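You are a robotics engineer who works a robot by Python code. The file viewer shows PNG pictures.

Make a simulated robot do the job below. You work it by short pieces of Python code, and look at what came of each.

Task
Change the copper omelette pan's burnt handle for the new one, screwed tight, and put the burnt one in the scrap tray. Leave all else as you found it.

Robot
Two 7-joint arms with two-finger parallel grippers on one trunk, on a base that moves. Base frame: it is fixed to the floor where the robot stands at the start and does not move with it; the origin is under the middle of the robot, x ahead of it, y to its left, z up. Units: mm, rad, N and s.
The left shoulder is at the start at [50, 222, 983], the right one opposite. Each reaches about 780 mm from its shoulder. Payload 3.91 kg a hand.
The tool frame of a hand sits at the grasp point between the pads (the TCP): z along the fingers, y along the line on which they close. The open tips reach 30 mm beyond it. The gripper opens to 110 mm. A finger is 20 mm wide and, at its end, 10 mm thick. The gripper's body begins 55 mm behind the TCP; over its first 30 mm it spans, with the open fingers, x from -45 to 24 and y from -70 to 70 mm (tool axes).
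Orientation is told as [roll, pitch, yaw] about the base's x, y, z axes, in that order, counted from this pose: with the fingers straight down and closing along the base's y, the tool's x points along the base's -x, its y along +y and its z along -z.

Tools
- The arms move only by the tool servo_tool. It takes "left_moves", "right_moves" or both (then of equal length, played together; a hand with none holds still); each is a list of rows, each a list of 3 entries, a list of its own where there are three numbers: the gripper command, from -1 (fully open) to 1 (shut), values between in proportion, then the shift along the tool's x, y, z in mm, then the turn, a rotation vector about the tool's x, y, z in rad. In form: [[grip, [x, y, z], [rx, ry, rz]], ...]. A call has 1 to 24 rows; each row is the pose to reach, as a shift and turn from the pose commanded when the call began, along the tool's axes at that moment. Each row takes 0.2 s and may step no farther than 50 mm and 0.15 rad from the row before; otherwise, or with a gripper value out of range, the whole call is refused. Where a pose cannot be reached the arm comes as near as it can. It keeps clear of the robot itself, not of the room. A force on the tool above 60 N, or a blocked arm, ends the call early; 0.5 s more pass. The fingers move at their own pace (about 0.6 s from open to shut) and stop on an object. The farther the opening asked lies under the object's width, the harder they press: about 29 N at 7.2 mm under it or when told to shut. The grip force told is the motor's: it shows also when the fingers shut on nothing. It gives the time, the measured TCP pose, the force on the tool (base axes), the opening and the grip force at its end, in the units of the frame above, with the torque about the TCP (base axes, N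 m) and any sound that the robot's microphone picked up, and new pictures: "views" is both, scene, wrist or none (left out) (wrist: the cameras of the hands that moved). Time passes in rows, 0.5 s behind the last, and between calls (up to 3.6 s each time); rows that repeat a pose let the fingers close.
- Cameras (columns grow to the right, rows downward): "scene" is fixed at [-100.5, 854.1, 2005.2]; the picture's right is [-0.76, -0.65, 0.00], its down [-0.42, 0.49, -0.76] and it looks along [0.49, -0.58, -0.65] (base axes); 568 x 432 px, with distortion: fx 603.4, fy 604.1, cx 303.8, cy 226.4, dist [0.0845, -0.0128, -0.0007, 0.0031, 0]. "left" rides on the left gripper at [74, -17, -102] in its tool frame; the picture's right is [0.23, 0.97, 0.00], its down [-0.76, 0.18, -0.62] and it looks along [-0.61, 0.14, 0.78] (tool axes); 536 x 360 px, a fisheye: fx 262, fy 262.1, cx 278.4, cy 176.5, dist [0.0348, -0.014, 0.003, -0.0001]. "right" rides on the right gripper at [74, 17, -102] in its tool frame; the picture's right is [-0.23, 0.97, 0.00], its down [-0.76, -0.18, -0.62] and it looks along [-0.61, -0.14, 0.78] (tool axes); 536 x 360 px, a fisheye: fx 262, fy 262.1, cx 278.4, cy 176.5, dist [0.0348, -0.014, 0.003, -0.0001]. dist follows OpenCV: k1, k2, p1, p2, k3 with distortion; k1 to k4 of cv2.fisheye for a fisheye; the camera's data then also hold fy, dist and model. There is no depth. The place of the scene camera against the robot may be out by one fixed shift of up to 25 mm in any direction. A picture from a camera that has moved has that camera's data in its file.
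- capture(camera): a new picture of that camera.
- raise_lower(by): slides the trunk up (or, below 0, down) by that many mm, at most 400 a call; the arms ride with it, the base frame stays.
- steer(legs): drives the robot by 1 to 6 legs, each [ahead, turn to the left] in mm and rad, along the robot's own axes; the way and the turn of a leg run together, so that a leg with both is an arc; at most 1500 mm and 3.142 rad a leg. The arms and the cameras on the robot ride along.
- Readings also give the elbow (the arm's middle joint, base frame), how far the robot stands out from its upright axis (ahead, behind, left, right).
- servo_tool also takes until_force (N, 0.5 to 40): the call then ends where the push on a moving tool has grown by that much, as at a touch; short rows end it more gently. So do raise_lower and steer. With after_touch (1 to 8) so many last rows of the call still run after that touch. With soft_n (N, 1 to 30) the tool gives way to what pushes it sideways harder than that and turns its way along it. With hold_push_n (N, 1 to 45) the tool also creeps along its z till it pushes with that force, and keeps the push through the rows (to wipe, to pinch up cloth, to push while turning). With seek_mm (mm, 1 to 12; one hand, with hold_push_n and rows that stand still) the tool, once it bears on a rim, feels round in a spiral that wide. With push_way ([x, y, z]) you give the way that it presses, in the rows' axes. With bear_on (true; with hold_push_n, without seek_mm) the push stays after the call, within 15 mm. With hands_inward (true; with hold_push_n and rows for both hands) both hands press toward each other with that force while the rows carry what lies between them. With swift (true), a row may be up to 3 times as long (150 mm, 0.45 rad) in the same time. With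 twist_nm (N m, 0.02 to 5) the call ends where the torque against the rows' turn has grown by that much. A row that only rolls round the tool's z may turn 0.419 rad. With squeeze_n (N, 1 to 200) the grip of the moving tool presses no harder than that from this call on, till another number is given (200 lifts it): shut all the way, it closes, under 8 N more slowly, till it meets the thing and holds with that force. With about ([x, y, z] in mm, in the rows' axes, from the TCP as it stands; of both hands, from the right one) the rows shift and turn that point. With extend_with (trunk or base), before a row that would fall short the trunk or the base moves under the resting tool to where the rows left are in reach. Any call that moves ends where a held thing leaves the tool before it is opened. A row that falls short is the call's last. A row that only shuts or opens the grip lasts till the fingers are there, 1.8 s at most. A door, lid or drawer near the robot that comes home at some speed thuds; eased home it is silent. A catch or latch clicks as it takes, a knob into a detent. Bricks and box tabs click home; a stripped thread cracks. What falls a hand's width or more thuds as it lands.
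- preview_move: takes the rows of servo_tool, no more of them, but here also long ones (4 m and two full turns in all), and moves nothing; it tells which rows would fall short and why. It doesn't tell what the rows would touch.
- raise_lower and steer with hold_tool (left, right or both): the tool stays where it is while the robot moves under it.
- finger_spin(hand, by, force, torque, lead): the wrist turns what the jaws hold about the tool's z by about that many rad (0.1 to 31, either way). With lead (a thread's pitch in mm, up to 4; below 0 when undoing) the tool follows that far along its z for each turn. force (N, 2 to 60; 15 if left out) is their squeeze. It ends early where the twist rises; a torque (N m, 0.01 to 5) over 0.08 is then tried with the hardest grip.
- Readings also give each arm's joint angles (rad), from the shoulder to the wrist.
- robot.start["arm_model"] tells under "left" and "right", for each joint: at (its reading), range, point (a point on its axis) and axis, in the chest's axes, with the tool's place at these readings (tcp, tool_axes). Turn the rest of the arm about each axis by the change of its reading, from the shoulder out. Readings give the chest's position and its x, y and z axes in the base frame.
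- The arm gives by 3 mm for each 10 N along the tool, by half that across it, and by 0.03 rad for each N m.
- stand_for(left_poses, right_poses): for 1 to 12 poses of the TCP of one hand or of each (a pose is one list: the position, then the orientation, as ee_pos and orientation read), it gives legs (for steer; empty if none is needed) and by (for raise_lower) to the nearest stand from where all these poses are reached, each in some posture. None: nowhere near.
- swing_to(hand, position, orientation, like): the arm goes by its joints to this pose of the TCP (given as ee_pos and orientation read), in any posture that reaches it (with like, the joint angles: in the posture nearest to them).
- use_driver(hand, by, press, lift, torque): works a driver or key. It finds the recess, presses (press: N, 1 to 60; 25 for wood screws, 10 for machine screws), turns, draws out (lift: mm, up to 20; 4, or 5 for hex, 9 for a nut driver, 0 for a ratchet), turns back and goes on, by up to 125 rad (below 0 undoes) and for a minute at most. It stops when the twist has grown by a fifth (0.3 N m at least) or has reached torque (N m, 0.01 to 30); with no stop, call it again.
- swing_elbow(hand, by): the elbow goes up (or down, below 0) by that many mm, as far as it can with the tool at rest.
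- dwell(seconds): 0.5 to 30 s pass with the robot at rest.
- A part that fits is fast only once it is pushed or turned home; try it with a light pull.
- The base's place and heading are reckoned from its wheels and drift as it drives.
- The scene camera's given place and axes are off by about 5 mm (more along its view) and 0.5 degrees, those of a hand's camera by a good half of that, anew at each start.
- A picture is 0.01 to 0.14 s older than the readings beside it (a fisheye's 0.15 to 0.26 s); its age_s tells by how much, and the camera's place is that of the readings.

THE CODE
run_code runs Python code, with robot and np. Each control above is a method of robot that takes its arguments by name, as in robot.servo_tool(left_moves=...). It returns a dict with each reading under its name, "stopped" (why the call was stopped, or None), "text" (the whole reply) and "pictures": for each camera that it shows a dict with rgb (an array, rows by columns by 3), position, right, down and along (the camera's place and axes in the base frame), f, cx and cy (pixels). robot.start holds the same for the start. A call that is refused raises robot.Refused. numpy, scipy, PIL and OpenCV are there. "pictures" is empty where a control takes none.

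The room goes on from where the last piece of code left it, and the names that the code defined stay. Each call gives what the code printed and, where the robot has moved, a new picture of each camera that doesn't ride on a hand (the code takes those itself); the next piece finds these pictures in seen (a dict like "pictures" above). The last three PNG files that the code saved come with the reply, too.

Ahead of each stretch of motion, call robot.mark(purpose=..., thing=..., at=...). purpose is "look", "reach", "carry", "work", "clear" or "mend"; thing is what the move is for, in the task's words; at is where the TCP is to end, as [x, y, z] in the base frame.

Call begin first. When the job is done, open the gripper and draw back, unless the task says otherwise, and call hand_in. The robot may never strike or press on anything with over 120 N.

Request:
begin()

```text
The code runs in /workdir/runs/start0.
t: 0.0
left_ee_pos: [403.3, -17.8, 975.5]
left_orientation: [0.0, 0.0, 0.0]
left_wrist_force: [-0.2, 0.2, 0.3]
left_torque: [-0.01, -0.02, 0.02]
left_finger_gap: 109.8
left_gripper_force: 0.0
left_joint angles: [1.74, 0.108, -1.162, 1.454, 1.702, -2.011, 1.412]
left_elbow: [342.1, 239.4, 1040.5]
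right_ee_pos: [319.3, -336.8, 927.4]
right_orientation: [0.0, -0.001, 0.002]
right_wrist_force: [-0.5, -0.1, 0.2]
right_torque: [-0.05, 0.0, 0.03]
right_finger_gap: 110.0
right_gripper_force: 0.0
right_joint angles: [-0.035, 2.016, 0.295, 2.112, 2.079, -1.546, 0.609]
right_elbow: [73.7, -489.6, 1117.7]
trunk travel left (down, up): [-225.0, 257.0]
robot x, y, heading: [-1.3, -1.9, -0.003]
stands out: [448.0, 293.0, 301.0, 562.0]
chest position: [0.7, 1.2, 982.9]
chest axes: [[1.0, 0.0, 0.0], [0.0, 1.0, 0.0], [0.0, 0.0, 1.0]]
at 0 s; pictures: scene
```

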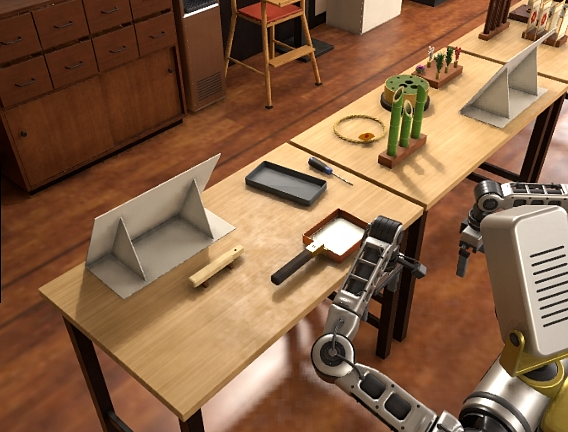

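```python
import numpy as np, cv2, json
from PIL import Image
print(robot.start.keys())
print(robot.start['arm_model'])
P={}
for c in ['scene','left','right']:
    r=robot.capture(camera=c)
    p=r['pictures'][c]; P[c]=p
    print(c,{k:v for k,v in p.items() if k!='rgb'})
def save(rgb,name,box=None,s=2):
    im=Image.fromarray(np.asarray(rgb).astype(np.uint8))
    if box: im=im.crop(box)
    im=im.resize((int(im.width*s),int(im.height*s)),Image.LANCZOS); im.save(name)
save(P['scene']['rgb'],'s0.png',(170,130,430,330),4.5)
save(P['left']['rgb'],'l0.png')
save(P['right']['rgb'],'r0.png')
```

```text
dict_keys(['stopped', 'text', 't', 'left_ee_pos', 'left_orientation', 'left_wrist_force', 'left_torque', 'left_finger_gap', 'left_gripper_force', 'left_joint angles', 'left_elbow', 'right_ee_pos', 'right_orientation', 'right_wrist_force', 'right_torque', 'right_finger_gap', 'right_gripper_force', 'right_joint angles', 'right_elbow', 'trunk travel left (down, up)', 'robot x, y, heading', 'stands out', 'chest position', 'chest axes', 'pictures', 'arm_model'])
{'left': {'at': [1.73957, 0.10769, -1.16169, 1.45456, 1.70205, -2.0101, 1.4111], 'range': [[-1.15192, 2.96706], [-0.40143, 2.56563], [-2.56563, 2.56563], [0.03491, 2.51327], [-2.86234, 2.86234], [-2.00713, 2.00713], [-3.00197, 3.00197]], 'point': [[50.0, 157.8, 0.0], [50.0, 222.2, 0.0], [137.5, 231.8, 14.9], [342.3, 236.0, 57.9], [374.9, 157.9, 99.4], [403.1, -17.1, 182.7], [403.1, -17.1, 127.7]], 'axis': [[0.0, -1.0, 0.0], [-0.168, 0.0, 0.9858], [-0.9801, -0.1075, -0.167], [0.1963, -0.3954, -0.8973], [-0.1439, 0.8936, -0.4253], [-0.9873, -0.159, -0.0001], [-0.0001, 0.0, 1.0]], 'slides': [False, False, False, False, False, False, False], 'tcp': [403.1, -17.1, -7.3], 'tool_axes': [[-1.0, 0.0, -0.0001], [0.0, 1.0, 0.0], [0.0001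, 0.0, -1.0]]}, 'right': {'at': [-0.03438, 2.01498, 0.29444, 2.11202, 2.07904, -1.54566, 0.60825], 'range': [[-1.15192, 2.96706], [-0.40143, 2.56563], [-2.56563, 2.56563], [0.03491, 2.51327], [-2.86234, 2.86234], [-2.00713, 2.00713], [-3.00197, 3.00197]], 'point': [[50.0, -157.8, 0.0], [50.0, -222.2, 0.0], [51.3, -302.9, 38.3], [73.7, -488.5, 132.4], [159.5, -449.9, 139.8], [320.0, -337.9, 134.9], [320.0, -337.9, 79.9]], 'axis': [[0.0, -1.0, 0.0], [-0.9994, 0.0, 0.0344], [0.0148, -0.9029, 0.4295], [-0.2604, 0.4113, 0.8735], [0.8198, 0.5721, -0.025], [0.5723, -0.8201, -0.0004], [-0.0002, 0.0003, -1.0]], 'slides': [False, False, False, False, False, False, False], 'tcp': [320.0, -337.8, -55.1], 'tool_axes': [[-1.0, -0.001, 0.0002], [-0.001, 1.0, 0.0003], [-0.0002, 0.0003, -1.0]]}}
scene {'position': array([-100.5,  854.1, 2005.2]), 'right': array([-0.7638, -0.6455,  0.    ]), 'down': array([-0.4177,  0.4942, -0.7624]), 'along': array([ 0.4922, -0.5823, -0.6471]), 'f': 603.4, 'cx': 303.8, 'cy': 226.4, 'fy': 604.1, 'dist': array([ 0.0845, -0.0128, -0.0007,  0.0031,  0.    ]), 'model': 'radial', 'age_s': 0.031}
left {'position': array([ 329.8,  -35.5, 1077. ]), 'right': array([-2.265e-01,  9.740e-01,  6.000e-04]), 'down': array([0.7615, 0.1767, 0.6238]), 'along': array([ 0.6074,  0.1417, -0.7816]), 'f': 262.0, 'cx': 278.4, 'cy': 176.5, 'fy': 262.1, 'dist': array([ 0.0348, -0.014 ,  0.003 , -0.0001]), 'model': 'fisheye', 'age_s': 0.195}
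right {'position': array([ 246.6, -320.4, 1029.7]), 'right': array([ 0.2255,  0.9743, -0.0017]), 'down': array([ 0.7625, -0.1754,  0.6228]), 'along': array([ 0.6064, -0.1418, -0.7824]), 'f': 262.0, 'cx': 278.4, 'cy': 176.5, 'fy': 262.1, 'dist': array([ 0.0348, -0.014 ,  0.003 , -0.0001]), 'model': 'fisheye', 'age_s': 0.226}
at 0 s; pictures: s0.png, l0.png, r0.png
```

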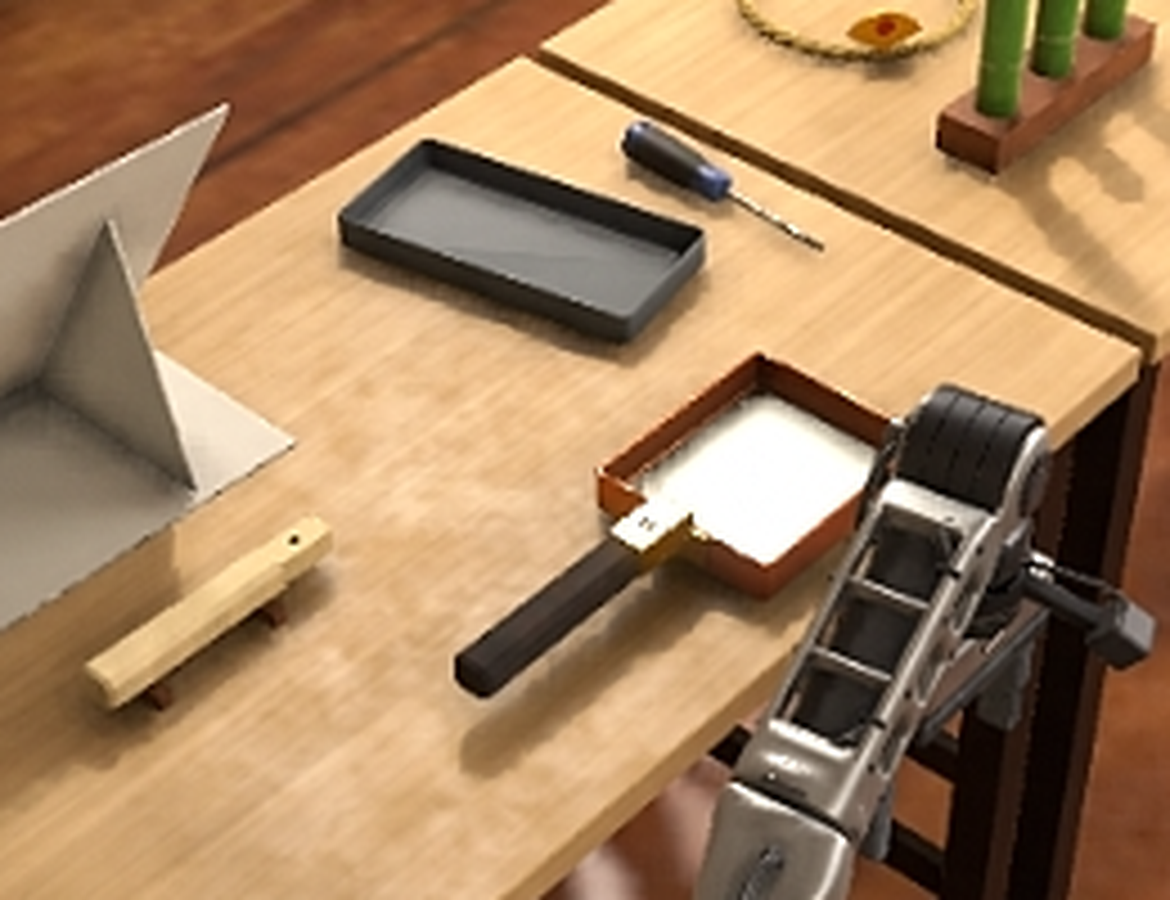

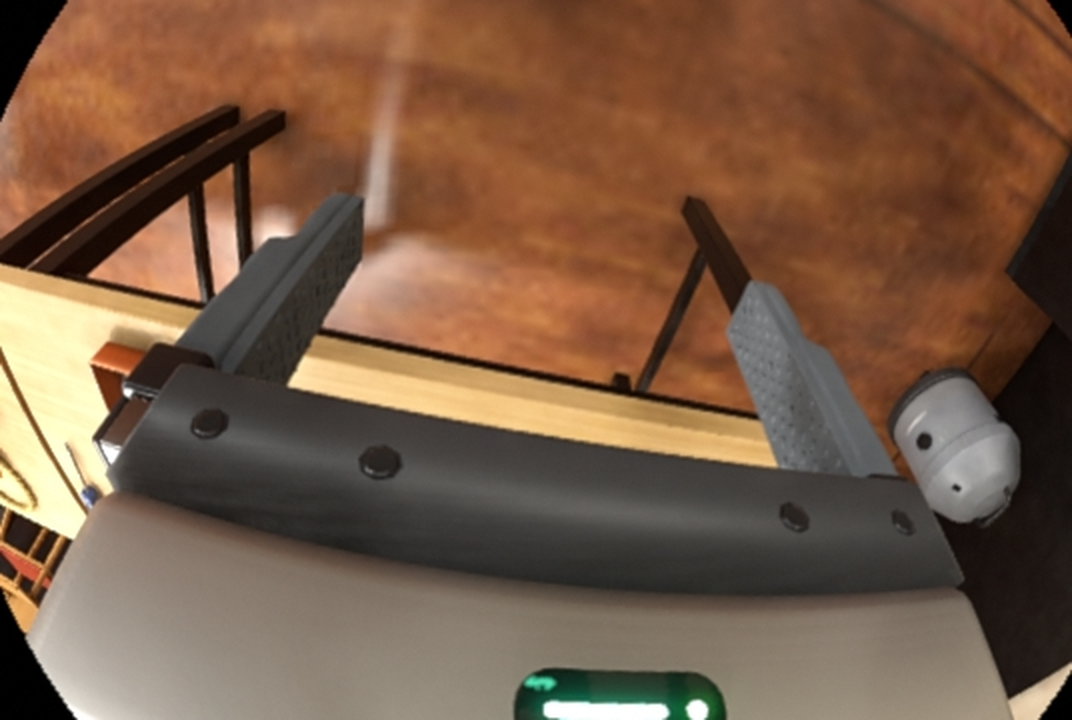

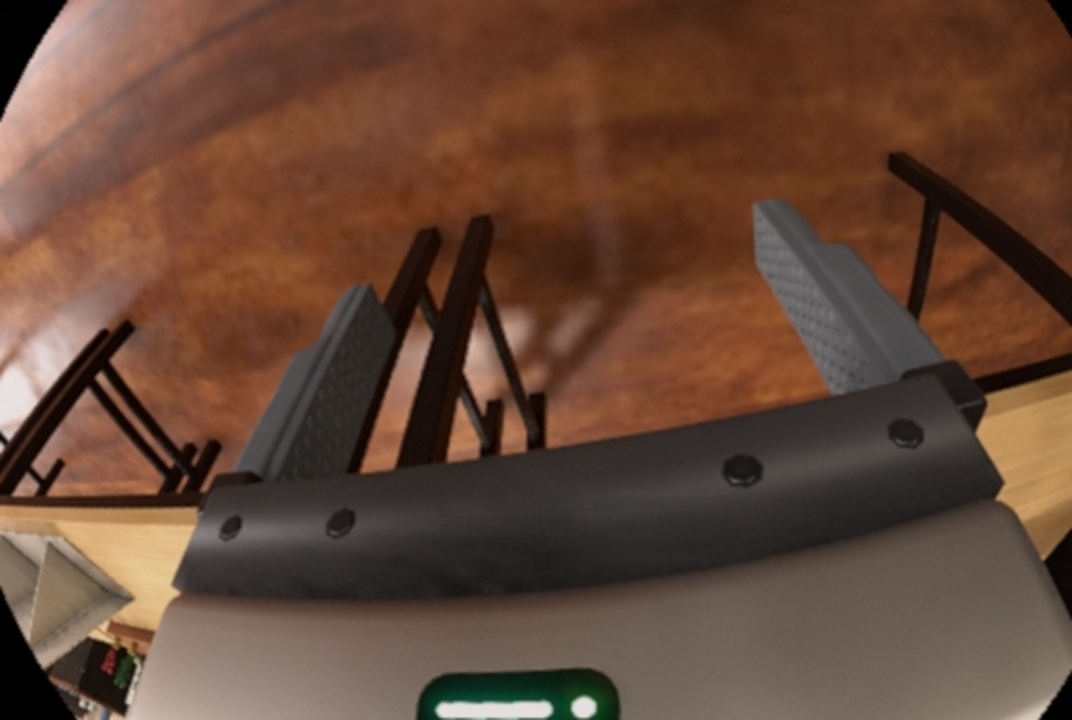

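```python
from scipy.spatial.transform import Rotation as Rot
def K(p): return np.array([[p['f'],0,p['cx']],[0,p['fy'],p['cy']],[0,0,1.]])
def CR(p):
    M=np.array([p['right'],p['down'],p['along']],float).T
    u,s,vt=np.linalg.svd(M); return u@vt
def ray(p,u,v):
    pt=np.array([[[u,v]]],float)
    if p['model']=='fisheye':
        xd=(u-p['cx'])/p['f']; yd=(v-p['cy'])/p['fy']; td=np.hypot(xd,yd); k=p['dist']; t=td
        for _ in range(20):
            t=td/(1+k[0]*t**2+k[1]*t**4+k[2]*t**6+k[3]*t**8)
        d=np.array([np.sin(t)*xd/max(td,1e-9),np.sin(t)*yd/max(td,1e-9),np.cos(t)])
    else:
        n=cv2.undistortPoints(pt,K(p),np.array(p['dist'],float))[0,0]; d=np.array([n[0],n[1],1.])
    d=CR(p)@d; return np.array(p['position'],float), d/np.linalg.norm(d)
def onz(p,u,v,z):
    o,d=ray(p,u,v); return o+d*(z-o[2])/d[2]
def proj(p,X):
    X=np.atleast_2d(np.array(X,float)); c=(X-p['position'])@CR(p)
    if p['model']=='fisheye':
        r=np.hypot(c[:,0],c[:,1]); t=np.arctan2(r,c[:,2]); k=p['dist']
        td=t*(1+k[0]*t**2+k[1]*t**4+k[2]*t**6+k[3]*t**8)
        return np.stack([p['cx']+p['f']*td*c[:,0]/np.maximum(r,1e-9),p['cy']+p['fy']*td*c[:,1]/np.maximum(r,1e-9)],1)
    return cv2.projectPoints(c,np.zeros(3),np.zeros(3),K(p),np.array(p['dist'],float))[0][:,0]
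def tri(obs):
    A=np.zeros((3,3)); b=np.zeros(3); rs=[]
    for p,u,v in obs:
        o,d=ray(p,u,v); M=np.eye(3)-np.outer(d,d); A+=M; b+=M@o; rs.append((o,M))
    X=np.linalg.solve(A,b); return X,[round(float(np.linalg.norm(M@(X-o))),2) for o,M in rs]
np.set_printoptions(precision=3,suppress=True)
S=P['scene']
def sc(x,y): return (170+x/4.5-0.5,130+y/4.5-0.5)
print('tip',tri([(S,*sc(823,246)),(P['left'],68/2-.5,444/2-.5)]))
print('blue',tri([(S,*sc(712,183)),(P['left'],91/2-.5,495/2-.5)]))
print('pan corner',tri([(S,*sc(760,355)),(P['left'],105/2-.5,410/2-.5)]))
for z in [700,720,740,760,780,800]:
    print(z,'corner',onz(S,*sc(1140,350),z),onz(S,183,417,z),onz(S,39,289,z),onz(S,*sc(527,58),z),'L edge',onz(P['left'],160,167,z),onz(P['left'],378,209,z),onz(P['left'],5,134,z),'R',onz(P['right'],520,188,z),onz(P['right'],50,253,z))
print('foot',onz(S,385,357,0),onz(P['left'],138,58,0),onz(P['right'],241,110,0))
save(P['left']['rgb'],'l0.png',(0,120,140,300),7)
save(P['scene']['rgb'],'s0.png',(270,200,380,290),10)
save(P['scene']['rgb'],'s1.png',(175,225,265,305),11)
```

```text
tip (array([ 853.081, -549.18 ,  772.056]), [11.71, 11.71])
blue (array([ 973.071, -566.253,  770.467]), [14.52, 14.52])
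pan corner (array([ 875.553, -529.21 ,  681.21 ]), [30.62, 30.62])
700 corner [ 644.008 -663.623  700.   ] [656.248 412.519 700.   ] [1304.478  400.914  700.   ] [1278.63  -671.171  700.   ] L edge [ 651.199 -192.008  700.   ] [661.583 262.739 700.   ] [ 644.132 -639.049  700.   ] R [661.064 158.617 700.   ] [  645.435 -1176.443   700.   ]
720 corner [ 632.6   -640.367  720.   ] [644.652 419.285 720.   ] [1282.949  407.859  720.   ] [1257.497 -647.799  720.   ] L edge [ 634.148 -183.706  720.   ] [643.982 246.917 720.   ] [ 627.457 -607.03   720.   ] R [635.922 129.559 720.   ] [  621.241 -1124.514   720.   ]
740 corner [ 621.192 -617.11   740.   ] [633.056 426.052 740.   ] [1261.421  414.803  740.   ] [1236.364 -624.426  740.   ] L edge [ 617.098 -175.403  740.   ] [626.381 231.095 740.   ] [ 610.781 -575.012  740.   ] R [610.78  100.501 740.   ] [  597.047 -1072.585   740.   ]
760 corner [ 609.783 -593.854  760.   ] [621.46  432.818 760.   ] [1239.892  421.747  760.   ] [1215.231 -601.054  760.   ] L edge [ 600.048 -167.1    760.   ] [608.779 215.274 760.   ] [ 594.106 -542.993  760.   ] R [585.638  71.443 760.   ] [  572.854 -1020.657   760.   ]
780 corner [ 598.375 -570.597  780.   ] [609.864 439.585 780.   ] [1218.363  428.691  780.   ] [1194.098 -577.682  780.   ] L edge [ 582.997 -158.797  780.   ] [591.178 199.452 780.   ] [ 577.43  -510.975  780.   ] R [560.496  42.386 780.   ] [ 548.66  -968.728  780.   ]
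800 corner [ 586.967 -547.341  800.   ] [598.268 446.351 800.   ] [1196.834  435.636  800.   ] [1172.965 -554.31   800.   ] L edge [ 565.947 -150.494  800.   ] [573.577 183.63  800.   ] [ 560.755 -478.956  800.   ] R [535.355  13.328 800.   ] [ 524.466 -916.8    800.   ]
foot [ 642.1  -536.19    0.  ] [ 662.256 -585.129    0.   ] [ 655.379 -580.807    0.   ]
at 0 s; pictures: l0.png, s0.png, s1.png
```

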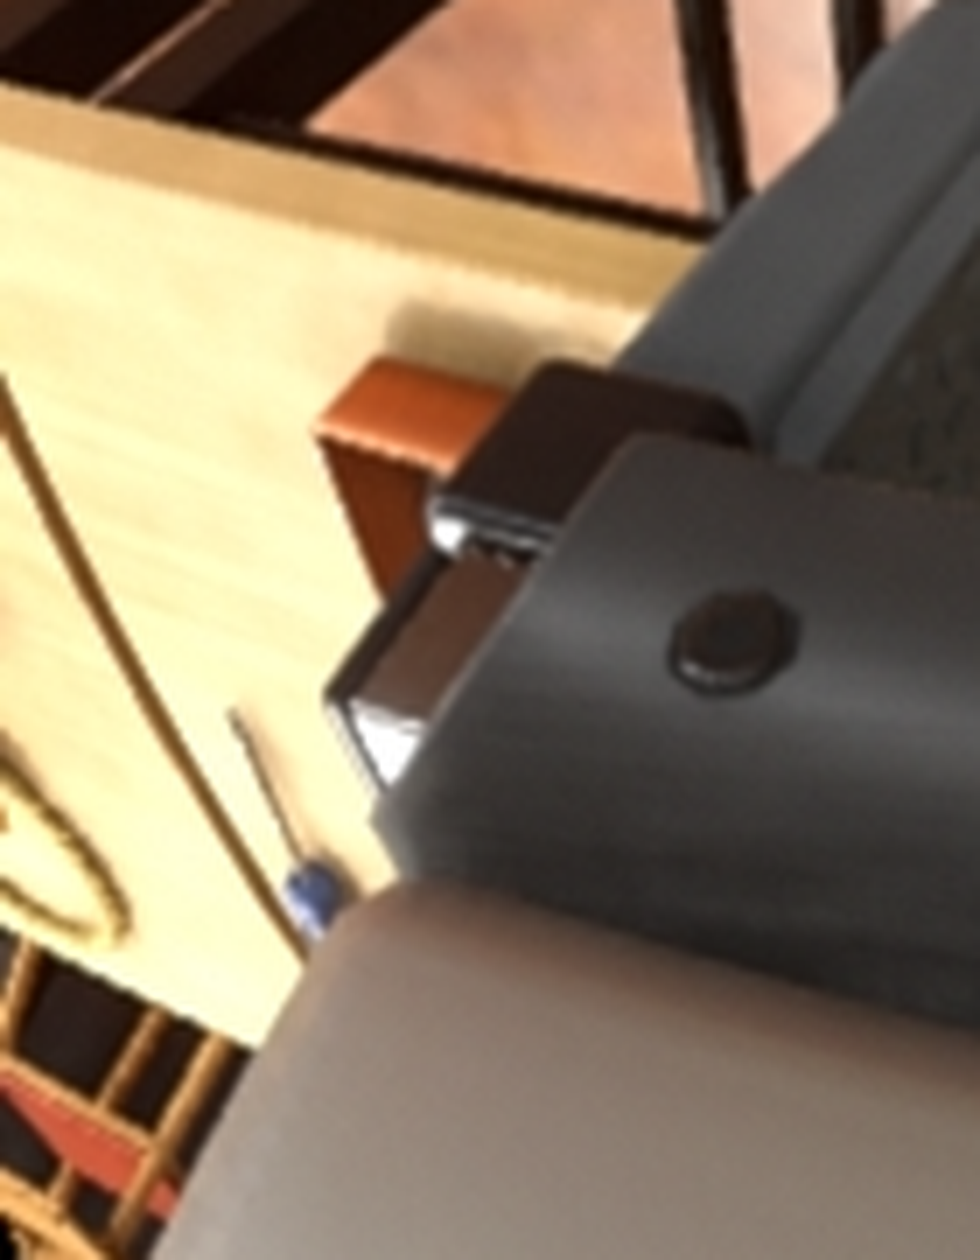

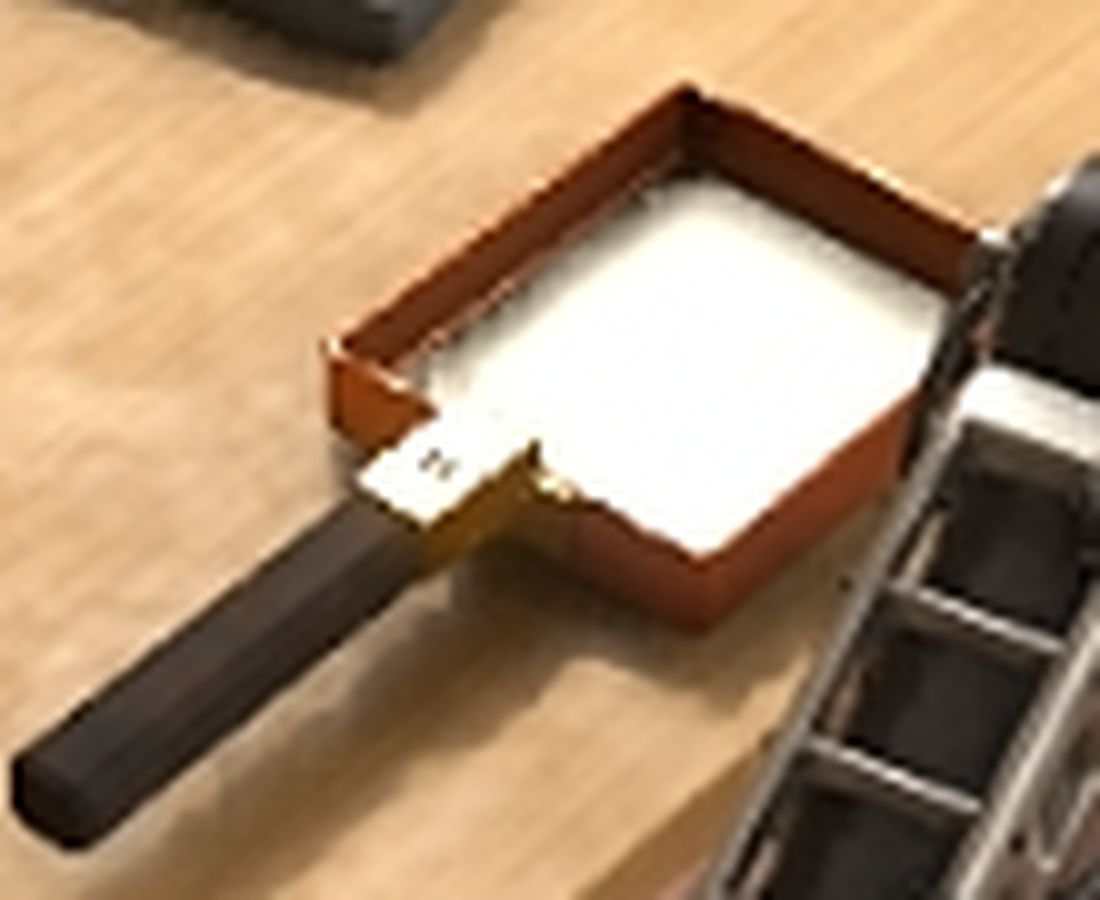

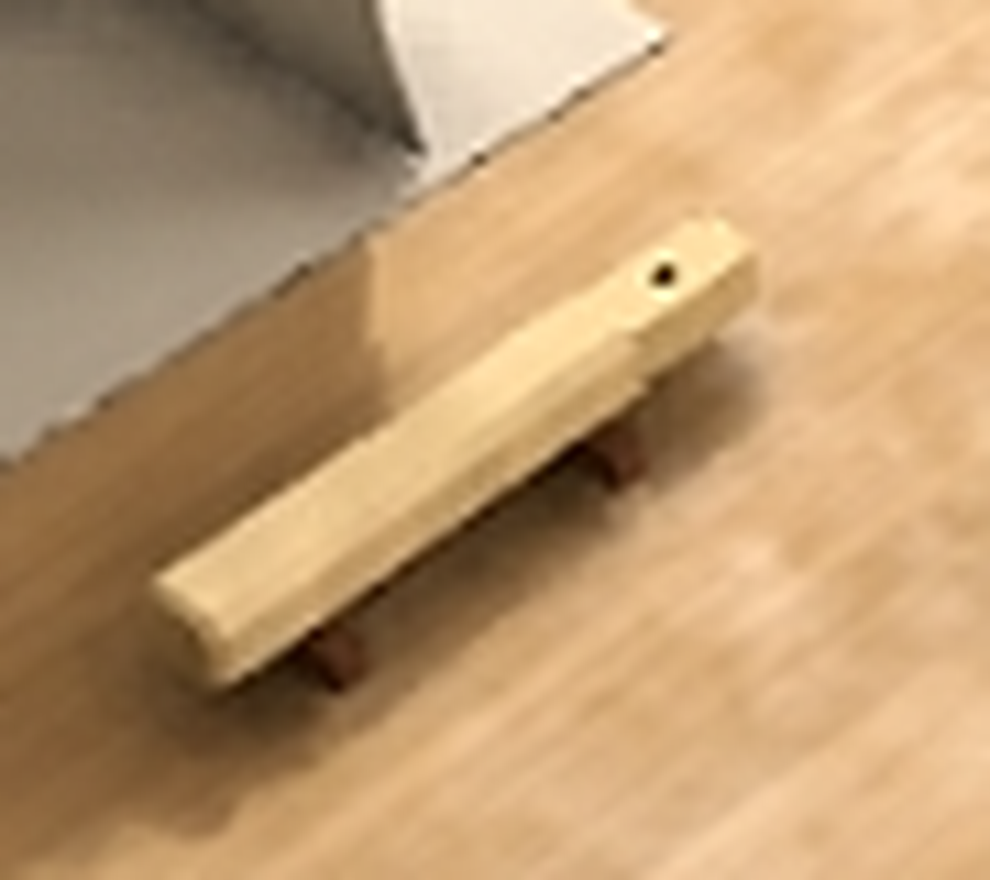

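```python
def pc(x,y): return (270+x/10-0.5,200+y/10-0.5)
def hc(x,y): return (175+x/11-0.5,225+y/11-0.5)
for zt in [750]:
    print('pan top',[onz(S,*pc(*q),zt+33) for q in [(330,347),(688,88),(995,238),(700,555)]])
    print('pan bottom',[onz(S,*pc(*q),zt) for q in [(332,430),(700,635)]])
    print('socket',[onz(S,*pc(*q),zt+55) for q in [(358,480),(422,523),(535,437),(437,465)]])
    print('handle end',[onz(S,*pc(*q),z) for q in [(50,800)] for z in [zt+40,zt+60,zt+80]])
    print('new',[onz(S,*hc(*q),zt+35) for q in [(190,605),(663,275),(730,235)]])
    print('rests',[onz(S,*hc(*q),zt) for q in [(340,692),(620,490)]])
    print('tray',[onz(S,*sc(*q),zt+25) for q in [(340,215),(428,142),(705,232),(630,320)]])
    print('driver',[onz(S,*sc(*q),zt+12) for q in [(630,135),(725,190),(823,246)]])
    print('stand',[onz(S,*q,zt) for q in [(235,228),(124,298),(86,267)]])
L=P['left']
def lc(x,y): return (x/7-0.5,120+y/7-0.5)
for z in [740,750,760]:
    print(z,'tip',onz(L,*lc(232,710),z+5),'blue',onz(L,*lc(303,865),z+12),'pan',onz(L,*lc(316,432),z+33),onz(L,*lc(375,358),z))
    print('edge top',onz(L,*lc(0,145),z),onz(L,*lc(640,315),z), 'gap',onz(L,*lc(5,385),z),onz(L,*lc(300,945),z))
save(P['scene']['rgb'],'s0.png',(295,145,365,195),14)
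save(P['scene']['rgb'],'s1.png',None,2)
```

```text
pan top [array([ 808.169, -214.792,  783.   ]), array([ 802.127, -387.101,  783.   ]), array([ 682.258, -389.482,  783.   ]), array([ 663.881, -214.084,  783.   ])]
pan bottom [array([ 806.79 , -214.053,  750.   ]), array([ 663.111, -215.118,  750.   ])]
socket [array([ 746.893, -155.352,  805.   ]), array([ 720.565, -153.172,  805.   ]), array([ 718.903, -203.872,  805.   ]), array([ 733.278, -175.489,  805.   ])]
handle end [array([737.705,  -9.587, 790.   ]), array([723.91 ,   4.628, 810.   ]), array([710.114,  18.843, 830.   ])]
new [array([919.945, 137.534, 785.   ]), array([916.378, -29.276, 785.   ]), array([913.894, -52.529, 785.   ])]
rests [array([895.45 , 113.167, 750.   ]), array([893.416,  13.396, 750.   ])]
tray [array([1161.793, -322.435,  775.   ]), array([1177.968, -439.431,  775.   ]), array([ 932.203, -487.328,  775.   ]), array([ 905.949, -365.962,  775.   ])]
driver [array([1072.914, -566.4  ,  762.   ]), array([ 966.104, -555.588,  762.   ]), array([ 862.304, -545.679,  762.   ])]
stand [array([1017.438, -127.048,  750.   ]), array([1039.517,  287.329,  750.   ]), array([1226.555,  282.088,  750.   ])]
740 tip [ 902.192 -617.535  745.   ] blue [1000.671 -622.35   752.   ] pan [ 685.196 -439.751  773.   ] [ 683.429 -439.444  740.   ]
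edge top [ 631.846 -609.557  740.   ] [ 643.182 -323.797  740.   ] gap [ 748.004 -677.353  740.   ] [1115.899 -696.526  740.   ]
750 tip [ 884.951 -600.004  755.   ] blue [ 980.029 -604.293  762.   ] pan [ 673.505 -426.453  783.   ] [ 672.936 -427.457  750.   ]
edge top [ 622.883 -592.522  750.   ] [ 633.883 -315.242  750.   ] gap [ 735.595 -658.307  750.   ] [1092.573 -676.911  750.   ]
760 tip [ 867.71  -582.473  765.   ] blue [ 959.386 -586.236  772.   ] pan [ 661.814 -413.156  793.   ] [ 662.442 -415.471  760.   ]
edge top [ 613.921 -575.488  760.   ] [ 624.584 -306.687  760.   ] gap [ 723.185 -639.261  760.   ] [1069.246 -657.296  760.   ]
at 0 s; pictures: s0.png, s1.png
```

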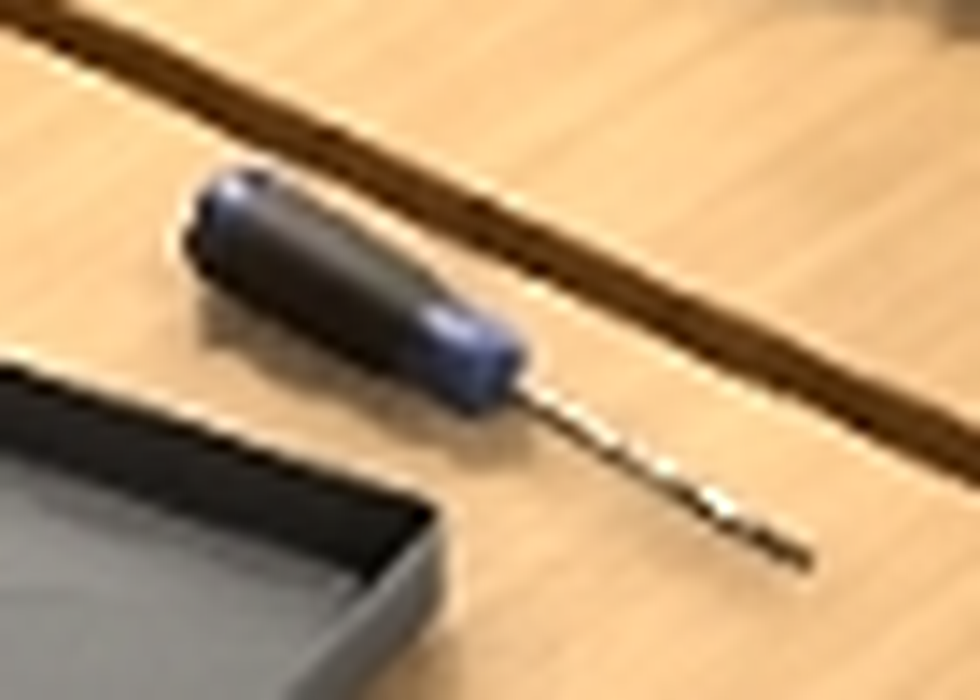

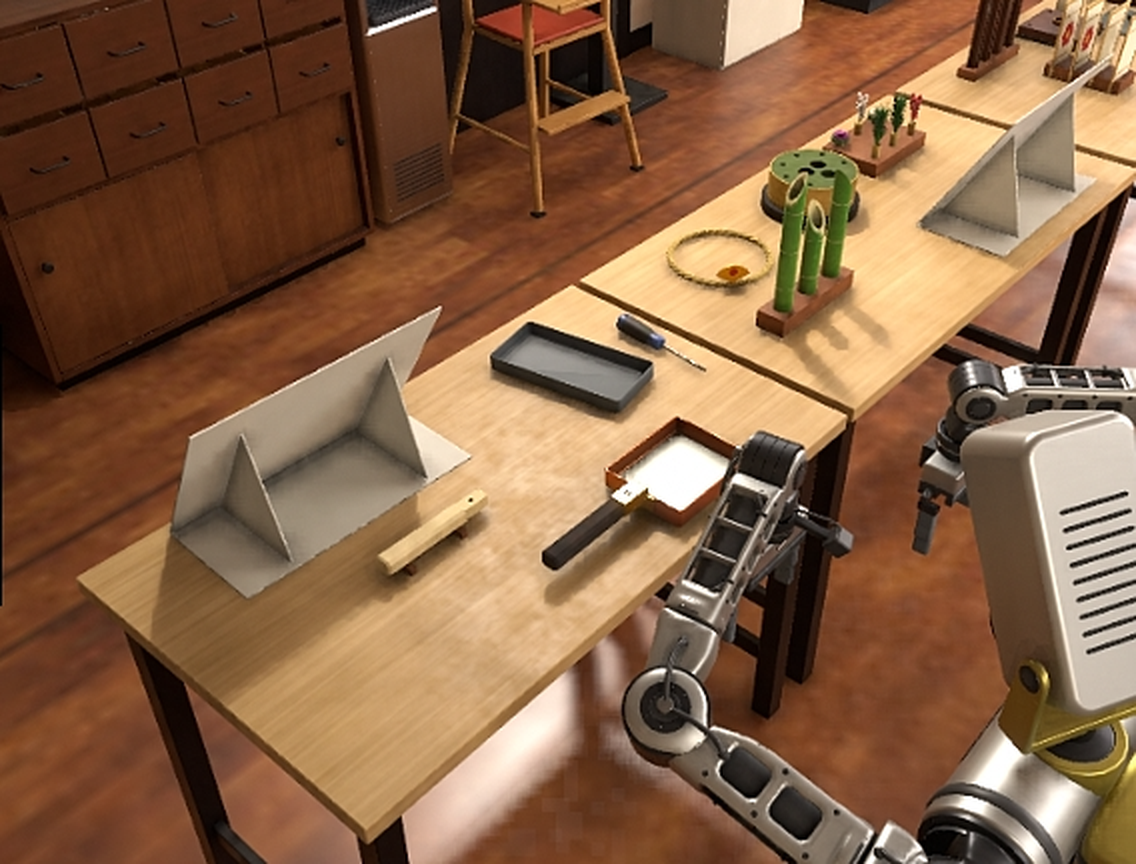

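```python
R0=np.diag([-1.,1,-1])
def o2R(o): return Rot.from_euler('xyz',o).as_matrix()@R0
def R2o(R): return Rot.from_matrix(R@R0.T).as_euler('xyz')
def zy(z,y):
    z=np.array(z,float); z/=np.linalg.norm(z); y=np.array(y,float); y-=z*(y@z); y/=np.linalg.norm(y)
    return np.array([np.cross(y,z),y,z]).T
def pose(p,R): return [float(v) for v in p]+[float(v) for v in R2o(R)]
def tryit(f,**k):
    try:
        r=f(**k); print(r['text'] if isinstance(r,dict) and 'text' in r else r); return r
    except Exception as e: print('ERR',e)
D=R0
tryit(robot.stand_for,right_poses=[pose([1040,-590,765],D)])
tryit(robot.stand_for,right_poses=[pose([1200,-200,765],D)])
tryit(robot.stand_for,right_poses=[pose([1150,-300,765],D)])
tryit(robot.stand_for,right_poses=[pose([1020,-590,765],D),pose([733,-195,980],D)],left_poses=[pose([918,30,785],o2R([0,0,-1.57])),pose([733,-90,800],o2R([0,0,-1.57]))])
tryit(robot.stand_for,left_poses=[pose([990,-590,765],D),pose([918,30,785],o2R([0,0,-1.57])),pose([733,-90,800],o2R([0,0,-1.57]))],right_poses=[pose([733,-195,980],D)])
```

```text
legs: [[0.0, -0.588], [540.8, 0.0], [0.0, 1.112]]
by: -100.0
legs: [[0.0, -0.464], [503.1, 0.0], [0.0, 2.035]]
by: 0.0
legs: [[0.0, -0.588], [540.8, 0.0], [0.0, 2.159]]
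by: -100.0
legs: [[0.0, -0.588], [540.8, 0.0], [0.0, 0.85]]
by: 0.0
legs: None
by: None
at 0 s; pictures: scene
```

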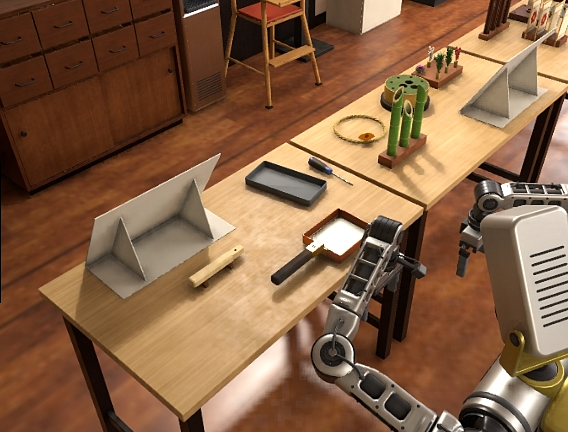

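```python
for p in [[-1400,0,900],[300,1600,900],[1400,-200,900],[1300,-200,900],[1100,-900,900],[1000,-900,770]]:
    print(p); tryit(robot.stand_for,right_poses=[pose(p,D)])
from scipy.optimize import least_squares
AM=robot.start['arm_model']
def fk(h,q,allp=False):
    m=AM[h]; R=np.eye(3); t=np.zeros(3); pts=[]
    for i in range(7):
        p=np.array(m['point'][i]); a=np.array(m['axis'][i]); a=a/np.linalg.norm(a)
        pts.append(R@p+t)
        Ri=Rot.from_rotvec(a*(q[i]-m['at'][i])).as_matrix()
        t=t+R@(p-Ri@p); R=R@Ri
    X=R@np.array(m['tcp'])+t; Rt=R@np.array(m['tool_axes']).T
    return (X,Rt,pts) if allp else (X,Rt)
for h in AM:
    pts=np.array(AM[h]['point']); print(h,np.linalg.norm(pts[3]-pts[1]),np.linalg.norm(pts[5]-pts[3]),np.linalg.norm(np.array(AM[h]['tcp'])-pts[5]))
def chest(b):
    return np.array([b[0],b[1],b[3]]),Rot.from_euler('z',b[2]).as_matrix()
def ik(h,p,R,b,q0,w=0.02):
    c,Rc=chest(b); pl=Rc.T@(np.array(p,float)-c); Rl=Rc.T@R
    rg=np.array(AM[h]['range']); lo=rg[:,0]+0.03; hi=rg[:,1]-0.03
    q0=np.clip(q0,lo+1e-4,hi-1e-4)
    def f(q):
        X,Rt=fk(h,q); return np.r_[(X-pl)/100,Rot.from_matrix(Rt@Rl.T).as_rotvec()*2,w*(q-q0)]
    s=least_squares(f,q0,bounds=(lo,hi),max_nfev=60)
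    r=f(s.x); X,Rt,pts=fk(h,s.x,True)
    return s.x,np.linalg.norm(r[:3])*100,np.linalg.norm(r[3:6])/2,Rc@pts[3]+c
import time; t0=time.time()
print(ik('right',[1020,-590,765],D,(430,-260,0,983),np.array(AM['right']['at'])),time.time()-t0)
```

```text
[-1400, 0, 900]
legs: [[0.0, -0.464], [-1341.6, 0.0], [0.0, 0.464]]
by: 0.0
[300, 1600, 900]
legs: None
by: None
[1400, -200, 900]
legs: None
by: None
[1300, -200, 900]
legs: None
by: None
[1100, -900, 900]
legs: [[0.0, -1.176], [975.0, 0.0], [0.0, 2.224]]
by: 100.0
[1000, -900, 770]
legs: [[0.0, -1.176], [975.0, 0.0], [0.0, 2.224]]
by: 0.0
left 298.2987428736501 288.67159541596743 190.0
right 298.3406442307183 288.7045202278621 190.00002631578766
(array([-1.122,  2.536,  0.588,  1.18 ,  2.237, -1.016,  0.232]), np.float64(26.56924392646525), np.float64(0.11002768432055773), array([ 713.33 , -642.637, 1076.933])) 0.11073589324951172
at 0 s; pictures: scene
```

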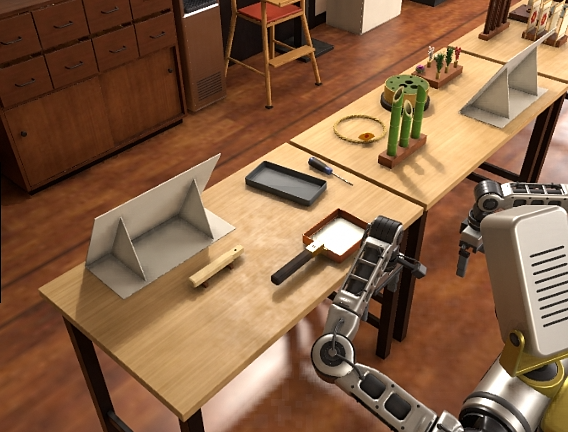

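```python
rng=np.random.default_rng(0)
QN={'left':np.array([1.1,0.6,-1.0,1.4,1.3,-1.0,0.5]),'right':np.array([1.1,0.6,1.0,1.4,-1.3,-1.0,-0.5])}
def margin(h,q):
    rg=np.array(AM[h]['range']); return float(np.min(np.minimum(q-rg[:,0],rg[:,1]-q)))
def ikall(h,p,R,b,n=8):
    rg=np.array(AM[h]['range']); out=[]
    for i in range(n):
        q0=QN[h] if i==0 else QN[h]+rng.normal(size=7)*np.array([.4,.4,.5,.3,1.2,.8,1.8])
        q,e,er,el=ik(h,p,R,b,q0,0.003)
        if e<1 and er<0.01: out.append((margin(h,q),q,el))
    out.sort(key=lambda x:-x[0]); return out
s45=np.sqrt(.5)
def tz(a): return np.sin(a),np.cos(a)
tests=[('right','drv',[990,-590,765],zy([0.3,0,-1],[0,1,0])),
('right','drv0',[990,-590,765],D),
('right','tray',[1040,-430,775],zy([0.5,0,-1],[0,1,0])),
('right','wall',[735,-410,775],D),
('right','drive',[733,-195,980],D),
('left','drive',[733,-195,980],o2R([0,0,-1.])),
('left','handle',[733,-90,800],zy([0,-1,-1],[-1,0,0])),
('left','new',[918,50,785],zy([0,-1,-1],[-1,0,0])),
('left','tray',[1020,-430,775],zy([1,-0.2,-1],[0.2,1,0])),
('right','new',[918,50,785],zy([0,0.5,-1],[-1,0,0])),
]
for b in [(440,-250,0,1030),(440,-300,0,1000)]:
    print(b)
    for h,n,p,R in tests:
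        o=ikall(h,p,R,b,5)
        print(' ',h,n,len(o),(round(o[0][0],2),o[0][1].round(2),o[0][2].round()) if o else None)
print(onz(S,383,165,750),onz(S,425,137,750))
```

```text
(440, -250, 0, 1030)
  right drv 5 (0.22, array([ 0.8 , -0.14,  0.59,  1.43, -0.39, -1.79, -0.57]), array([ 714., -443.,  835.]))
  right drv0 5 (0.17, array([ 1.13, -0.23,  1.01,  1.11, -0.98, -1.75, -0.7 ]), array([ 760., -419.,  916.]))
  right tray 3 (0.37, array([ 0.71,  0.  , -0.14,  1.4 ,  0.04, -1.64,  0.14]), array([ 699., -470.,  817.]))
  right wall 0 None
  right drive 0 None
  left drive 5 (0.33, array([ 1.93,  0.47, -1.41,  2.1 ,  2.02, -1.68,  0.68]), array([ 745.,   91., 1130.]))
  left handle 4 (0.19, array([ 0.85,  1.38, -1.2 ,  2.32,  1.85, -0.83,  2.22]), array([550., 261., 987.]))
  left new 5 (0.66, array([ 1.06,  1.06, -1.18,  1.3 ,  2.14, -1.34,  1.63]), array([635., 223., 958.]))
  left tray 4 (0.03, array([ 1.22, -0.37, -1.47,  0.75,  0.48, -1.06,  1.14]), array([ 745., -154.,  940.]))
  right new 0 None
(440, -300, 0, 1000)
  right drv 4 (0.15, array([ 0.81, -0.23,  0.51,  1.51, -0.45, -1.86, -0.5 ]), array([ 714., -463.,  812.]))
  right drv0 5 (0.09, array([ 1.1 , -0.31,  0.83,  1.2 , -0.91, -1.87, -0.61]), array([ 752., -444.,  880.]))
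  right tray 4 (0.42, array([ 0.97,  0.29, -0.77,  1.38,  0.55, -1.59,  0.64]), array([ 737., -594.,  850.]))
  right wall 0 None
  right drive 5 (0.03, array([ 1.73, -0.16, -1.13,  1.58,  1.74, -1.98,  1.81]), array([ 776., -456., 1053.]))
  left drive 5 (0.24, array([ 1.98,  0.64, -1.35,  2.13,  2.1 , -1.77,  0.58]), array([ 717.,   85., 1104.]))
  left handle 4 (0.23, array([-0.14,  1.14,  0.09,  2.28,  1.84, -1.32,  2.19]), array([493., 194., 877.]))
  left new 5 (0.53, array([ 1.16,  1.1 , -1.21,  1.18,  2.2 , -1.48,  1.55]), array([631., 180., 946.]))
  left tray 5 (0.26, array([ 1.34, -0.14, -1.56,  1.09,  0.61, -1.15,  1.23]), array([ 774., -139.,  933.]))
  right new 0 None
[ 856.781 -724.66   750.   ] [ 840.934 -984.332  750.   ]
at 0 s; pictures: none, as the robot has not moved
```

```python
QN['right']=QN['left'].copy()
tests+= [('right','hand',[800,-280,950],zy([0,.7,-.7],[-1,0,0])),('left','hand',[800,-235,995],zy([0,-.7,-.7],[0,-.7,.7])),('left','hand2',[800,-235,995],zy([0,-.7,-.7],[0,.7,-.7]))]
for b in [(440,-250,0,1050),(440,-300,0,1050)]:
    print(b)
    for h,n,p,R in tests:
        o=ikall(h,p,R,b,4)
        print(' ',h,n,len(o),(round(o[0][0],2),o[0][1].round(2),o[0][2].round()) if o else None)
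```

```text
(440, -250, 0, 1050)
  right drv 4 (0.84, array([ 1.25,  0.94, -1.43,  1.41,  1.26, -1.17,  0.51]), array([ 673., -701.,  992.]))
  right drv0 4 (0.52, array([ 1.25,  0.75, -1.32,  1.08,  1.35, -1.49,  0.32]), array([ 711., -661.,  983.]))
  right tray 4 (0.75, array([ 1.14,  0.55, -1.23,  1.37,  0.86, -1.26,  0.8 ]), array([ 731., -613.,  945.]))
  right wall 3 (0.18, array([ 0.86,  0.85, -1.17,  2.34,  1.13, -1.76,  1.35]), array([ 655., -683.,  919.]))
  right drive 4 (0.46, array([ 1.98,  0.1 , -1.53,  1.84,  1.99, -1.54,  1.74]), array([ 763., -482., 1170.]))
  left drive 4 (0.38, array([ 2.17,  0.48, -1.71,  2.13,  2.1 , -1.43,  0.58]), array([ 717.,   91., 1202.]))
  left handle 2 (0.22, array([ 0.81,  1.36, -1.23,  2.29,  1.82, -0.79,  2.19]), array([ 552.,  260., 1000.]))
  left new 4 (0.79, array([ 1.29,  1.07, -1.59,  1.27, -0.8 ,  1.21, -1.64]), array([ 645.,  223., 1004.]))
  left tray 0 None
  right new 0 None
  right hand 3 (0.38, array([ 0.89,  0.53, -0.62,  2.14,  1.52, -1.55, -0.27]), array([ 704., -611.,  896.]))
  left hand 3 (0.42, array([ 1.19,  0.6 , -0.83,  2.09,  1.69, -1.39, -1.75]), array([730., 129., 969.]))
  left hand2 4 (0.42, array([ 1.14,  0.56, -0.77,  2.09,  1.65, -1.45,  1.4 ]), array([732., 119., 955.]))
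(440, -300, 0, 1050)
  right drv 4 (0.81, array([ 1.27,  0.86, -1.45,  1.47,  1.21, -1.2 ,  0.65]), array([ 690., -736.,  990.]))
  right drv0 4 (0.67, array([ 1.56,  0.68, -1.89,  1.15,  1.7 , -1.26,  0.46]), array([ 734., -693., 1040.]))
  right tray 4 (0.73, array([ 1.18,  0.44, -1.3 ,  1.33,  0.85, -1.27,  0.89]), array([ 749., -632.,  950.]))
  right wall 4 (0.24, array([ 1.01,  0.68, -1.34,  2.27,  1.15, -1.74,  1.51]), array([ 699., -694.,  924.]))
  right drive 4 (0.23, array([ 1.75, -0.1 , -1.33,  1.66,  1.78, -1.77,  1.8 ]), array([ 778., -473., 1108.]))
  left drive 3 (0.1, array([ 1.62,  0.6 , -1.14,  2.22,  1.89, -1.9 ,  0.69]), array([ 745.,   76., 1070.]))
  left handle 3 (0.29, array([ 0.82,  1.51, -1.26,  2.22,  2.04, -0.82,  1.91]), array([ 522.,  218., 1028.]))
  left new 4 (0.61, array([ 1.11,  1.07, -1.3 ,  1.11, -0.91,  1.4 , -1.7 ]), array([637., 173., 984.]))
  left tray 4 (0.23, array([ 1.13, -0.17, -1.41,  1.  ,  0.38, -1.11,  1.14]), array([ 754., -148.,  930.]))
  right new 0 None
  right hand 4 (0.43, array([ 1.19,  0.57, -1.02,  2.08,  1.57, -1.24, -0.17]), array([ 735., -668.,  963.]))
  left hand 4 (0.39, array([ 1.08,  0.71, -0.67,  2.12,  1.76, -1.48, -1.84]), array([703., 107., 953.]))
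  left hand2 3 (0.39, array([ 1.14,  0.76, -0.75,  2.12,  1.8 , -1.41,  1.28]), array([700., 118., 970.]))
at 0 s; pictures: none, as the robot has not moved
```

```python
from scipy.optimize import fsolve
def endp(legs):
    x=y=h=0
    for d,a in legs:
        if abs(a)<1e-9: x+=d*np.cos(h); y+=d*np.sin(h)
        else:
            r=d/a; x+=r*(np.sin(h+a)-np.sin(h)); y-=r*(np.cos(h+a)-np.cos(h)); h+=a
    return x,y,h
sol=fsolve(lambda v:np.array(endp([(110,-v[0]),(v[1],0),(110,v[0])])[:2])-[424,-283],[.7,300]); print(sol)
robot.mark(purpose='reach',thing='screwdriver and copper omelette pan',at=[742,-620,1007])
r=robot.raise_lower(by=80)
r=robot.steer(legs=[[110,-float(sol[0])],[float(sol[1]),0],[110,float(sol[0])+0.003]])
print(r['text']); ST=r
def cap(c):
    global ST
    return robot.capture(camera=c)['pictures'][c]
L1=cap('left'); R1=cap('right')
save(L1['rgb'],'l.png'); save(R1['rgb'],'r.png')
```

```text
[  0.742 303.417]
t: 7.6
left_ee_pos: [828.8, -288.6, 1055.5]
left_orientation: [0.0, 0.0, 0.015]
left_wrist_force: [-0.9, -0.1, -1.0]
left_torque: [0.0, -0.03, 0.0]
left_finger_gap: 109.8
left_gripper_force: 0.1
left_joint angles: [1.737, 0.11, -1.162, 1.459, 1.702, -2.009, 1.414]
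left_elbow: [767.5, -36.3, 1122.8]
right_ee_pos: [751.7, -611.5, 1008.6]
right_orientation: [0.001, -0.001, 0.02]
right_wrist_force: [0.4, 0.5, 0.1]
right_torque: [0.0, 0.01, 0.01]
right_finger_gap: 110.0
right_gripper_force: 0.1
right_joint angles: [-0.035, 2.011, 0.293, 2.114, 2.073, -1.546, 0.609]
right_elbow: [509.1, -765.1, 1195.2]
trunk travel left (down, up): [-306.0, 176.0]
robot x, y, heading: [427.8, -277.5, 0.012]
stands out: [447.0, 293.0, 301.0, 563.0]
chest position: [426.3, -277.9, 1064.7]
chest axes: [[0.9999, 0.016, 0.0003], [-0.016, 0.9999, 0.0003], [-0.0003, -0.0003, 1.0]]
at 8 s; pictures: scene, l.png, r.png
```

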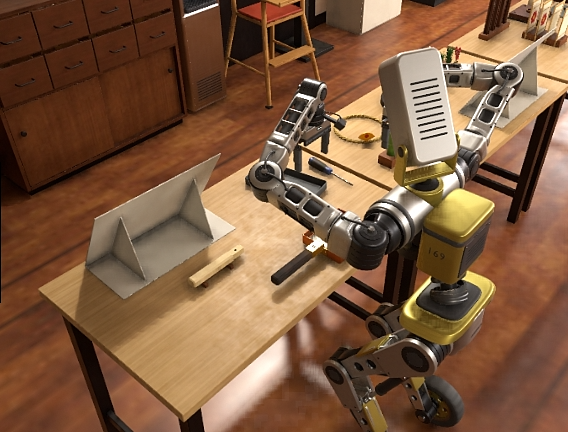

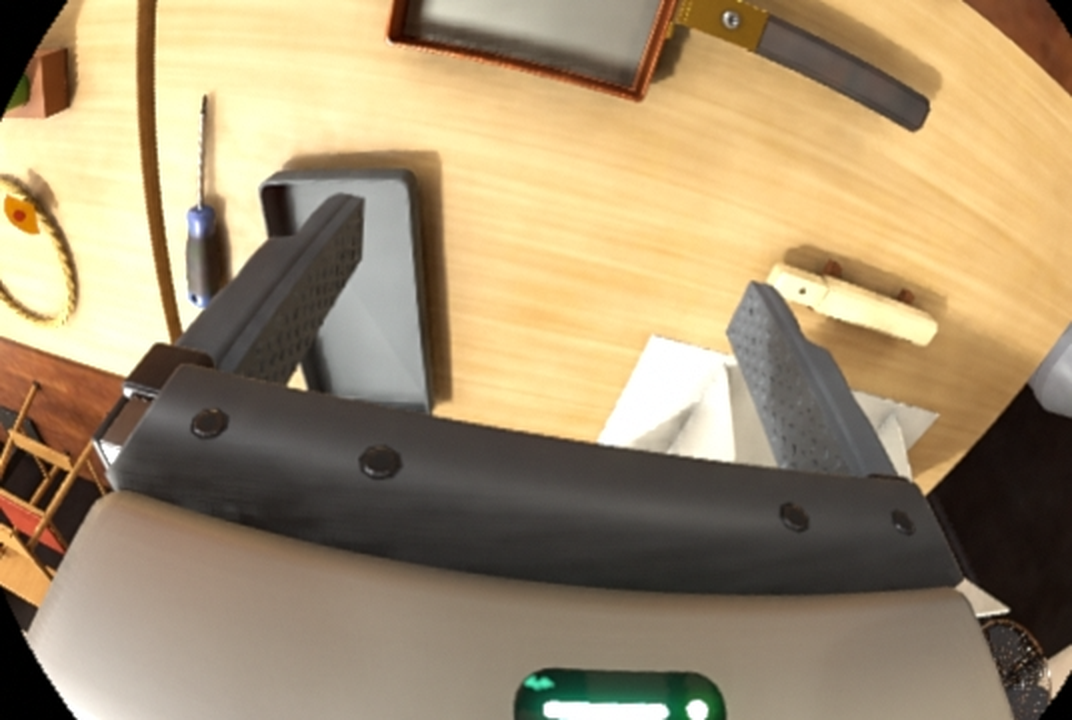

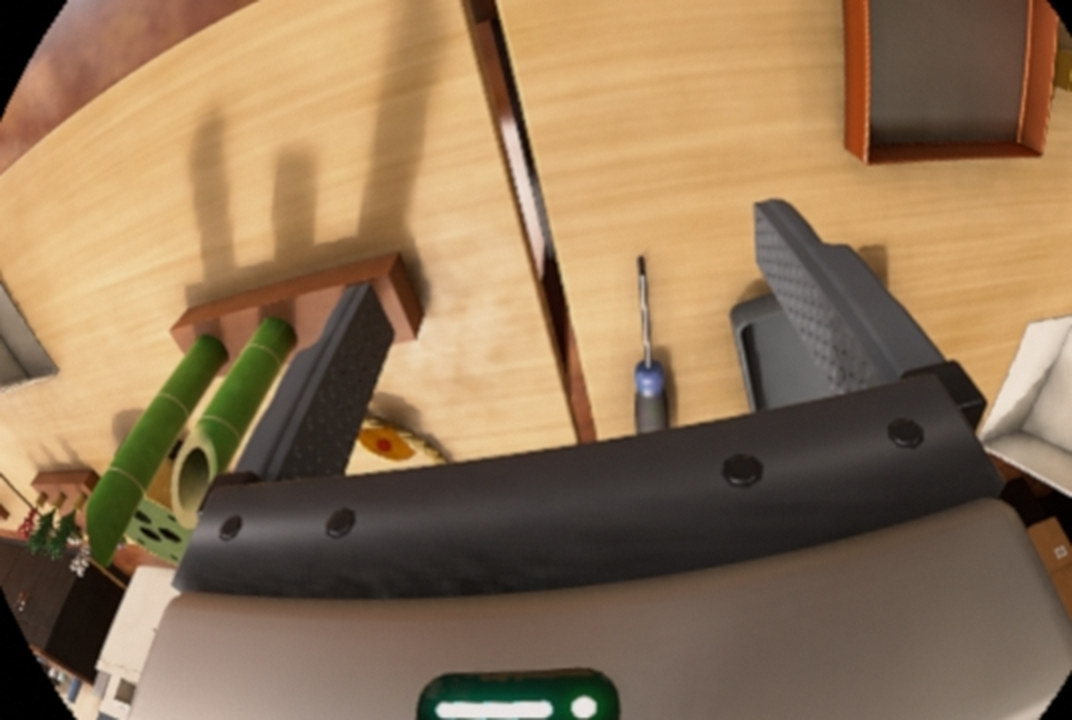

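```python
from PIL import ImageDraw
def zoom(p,name,box,s,marks=None,gam=None):
    a=np.asarray(p['rgb']).astype(np.uint8)
    if gam: a=(255*(a/255.)**gam).astype(np.uint8)
    im=Image.fromarray(a).crop(box); im=im.resize((im.width*s,im.height*s),Image.BICUBIC); d=ImageDraw.Draw(im)
    st=10 if (box[2]-box[0])<170 else 20
    for u in range((box[0]//st+1)*st,box[2],st):
        x=(u-box[0]+.5)*s; d.line([x,0,x,8],fill=(0,255,255)); d.text((x+2,8),str(u),fill=(0,90,255))
    for v in range((box[1]//st+1)*st,box[3],st):
        y=(v-box[1]+.5)*s; d.line([0,y,8,y],fill=(0,255,255)); d.text((10,y-5),str(v),fill=(0,90,255))
    if marks is not None:
        for u,v in proj(p,marks):
            x=(u-box[0]+.5)*s; y=(v-box[1]+.5)*s; d.ellipse([x-2,y-2,x+2,y+2],fill=(0,255,0))
    im.save(name)
    return lambda x,y:(p,box[0]+x/s-.5,box[1]+y/s-.5)
Za=zoom(L1,'a.png',(300,0,480,80),7)
Zb=zoom(L1,'b.png',(70,35,150,165),8)
Zc=zoom(R1,'c.png',(280,115,380,225),9)
```

```text
at 8 s; pictures: a.png, b.png, c.png
```

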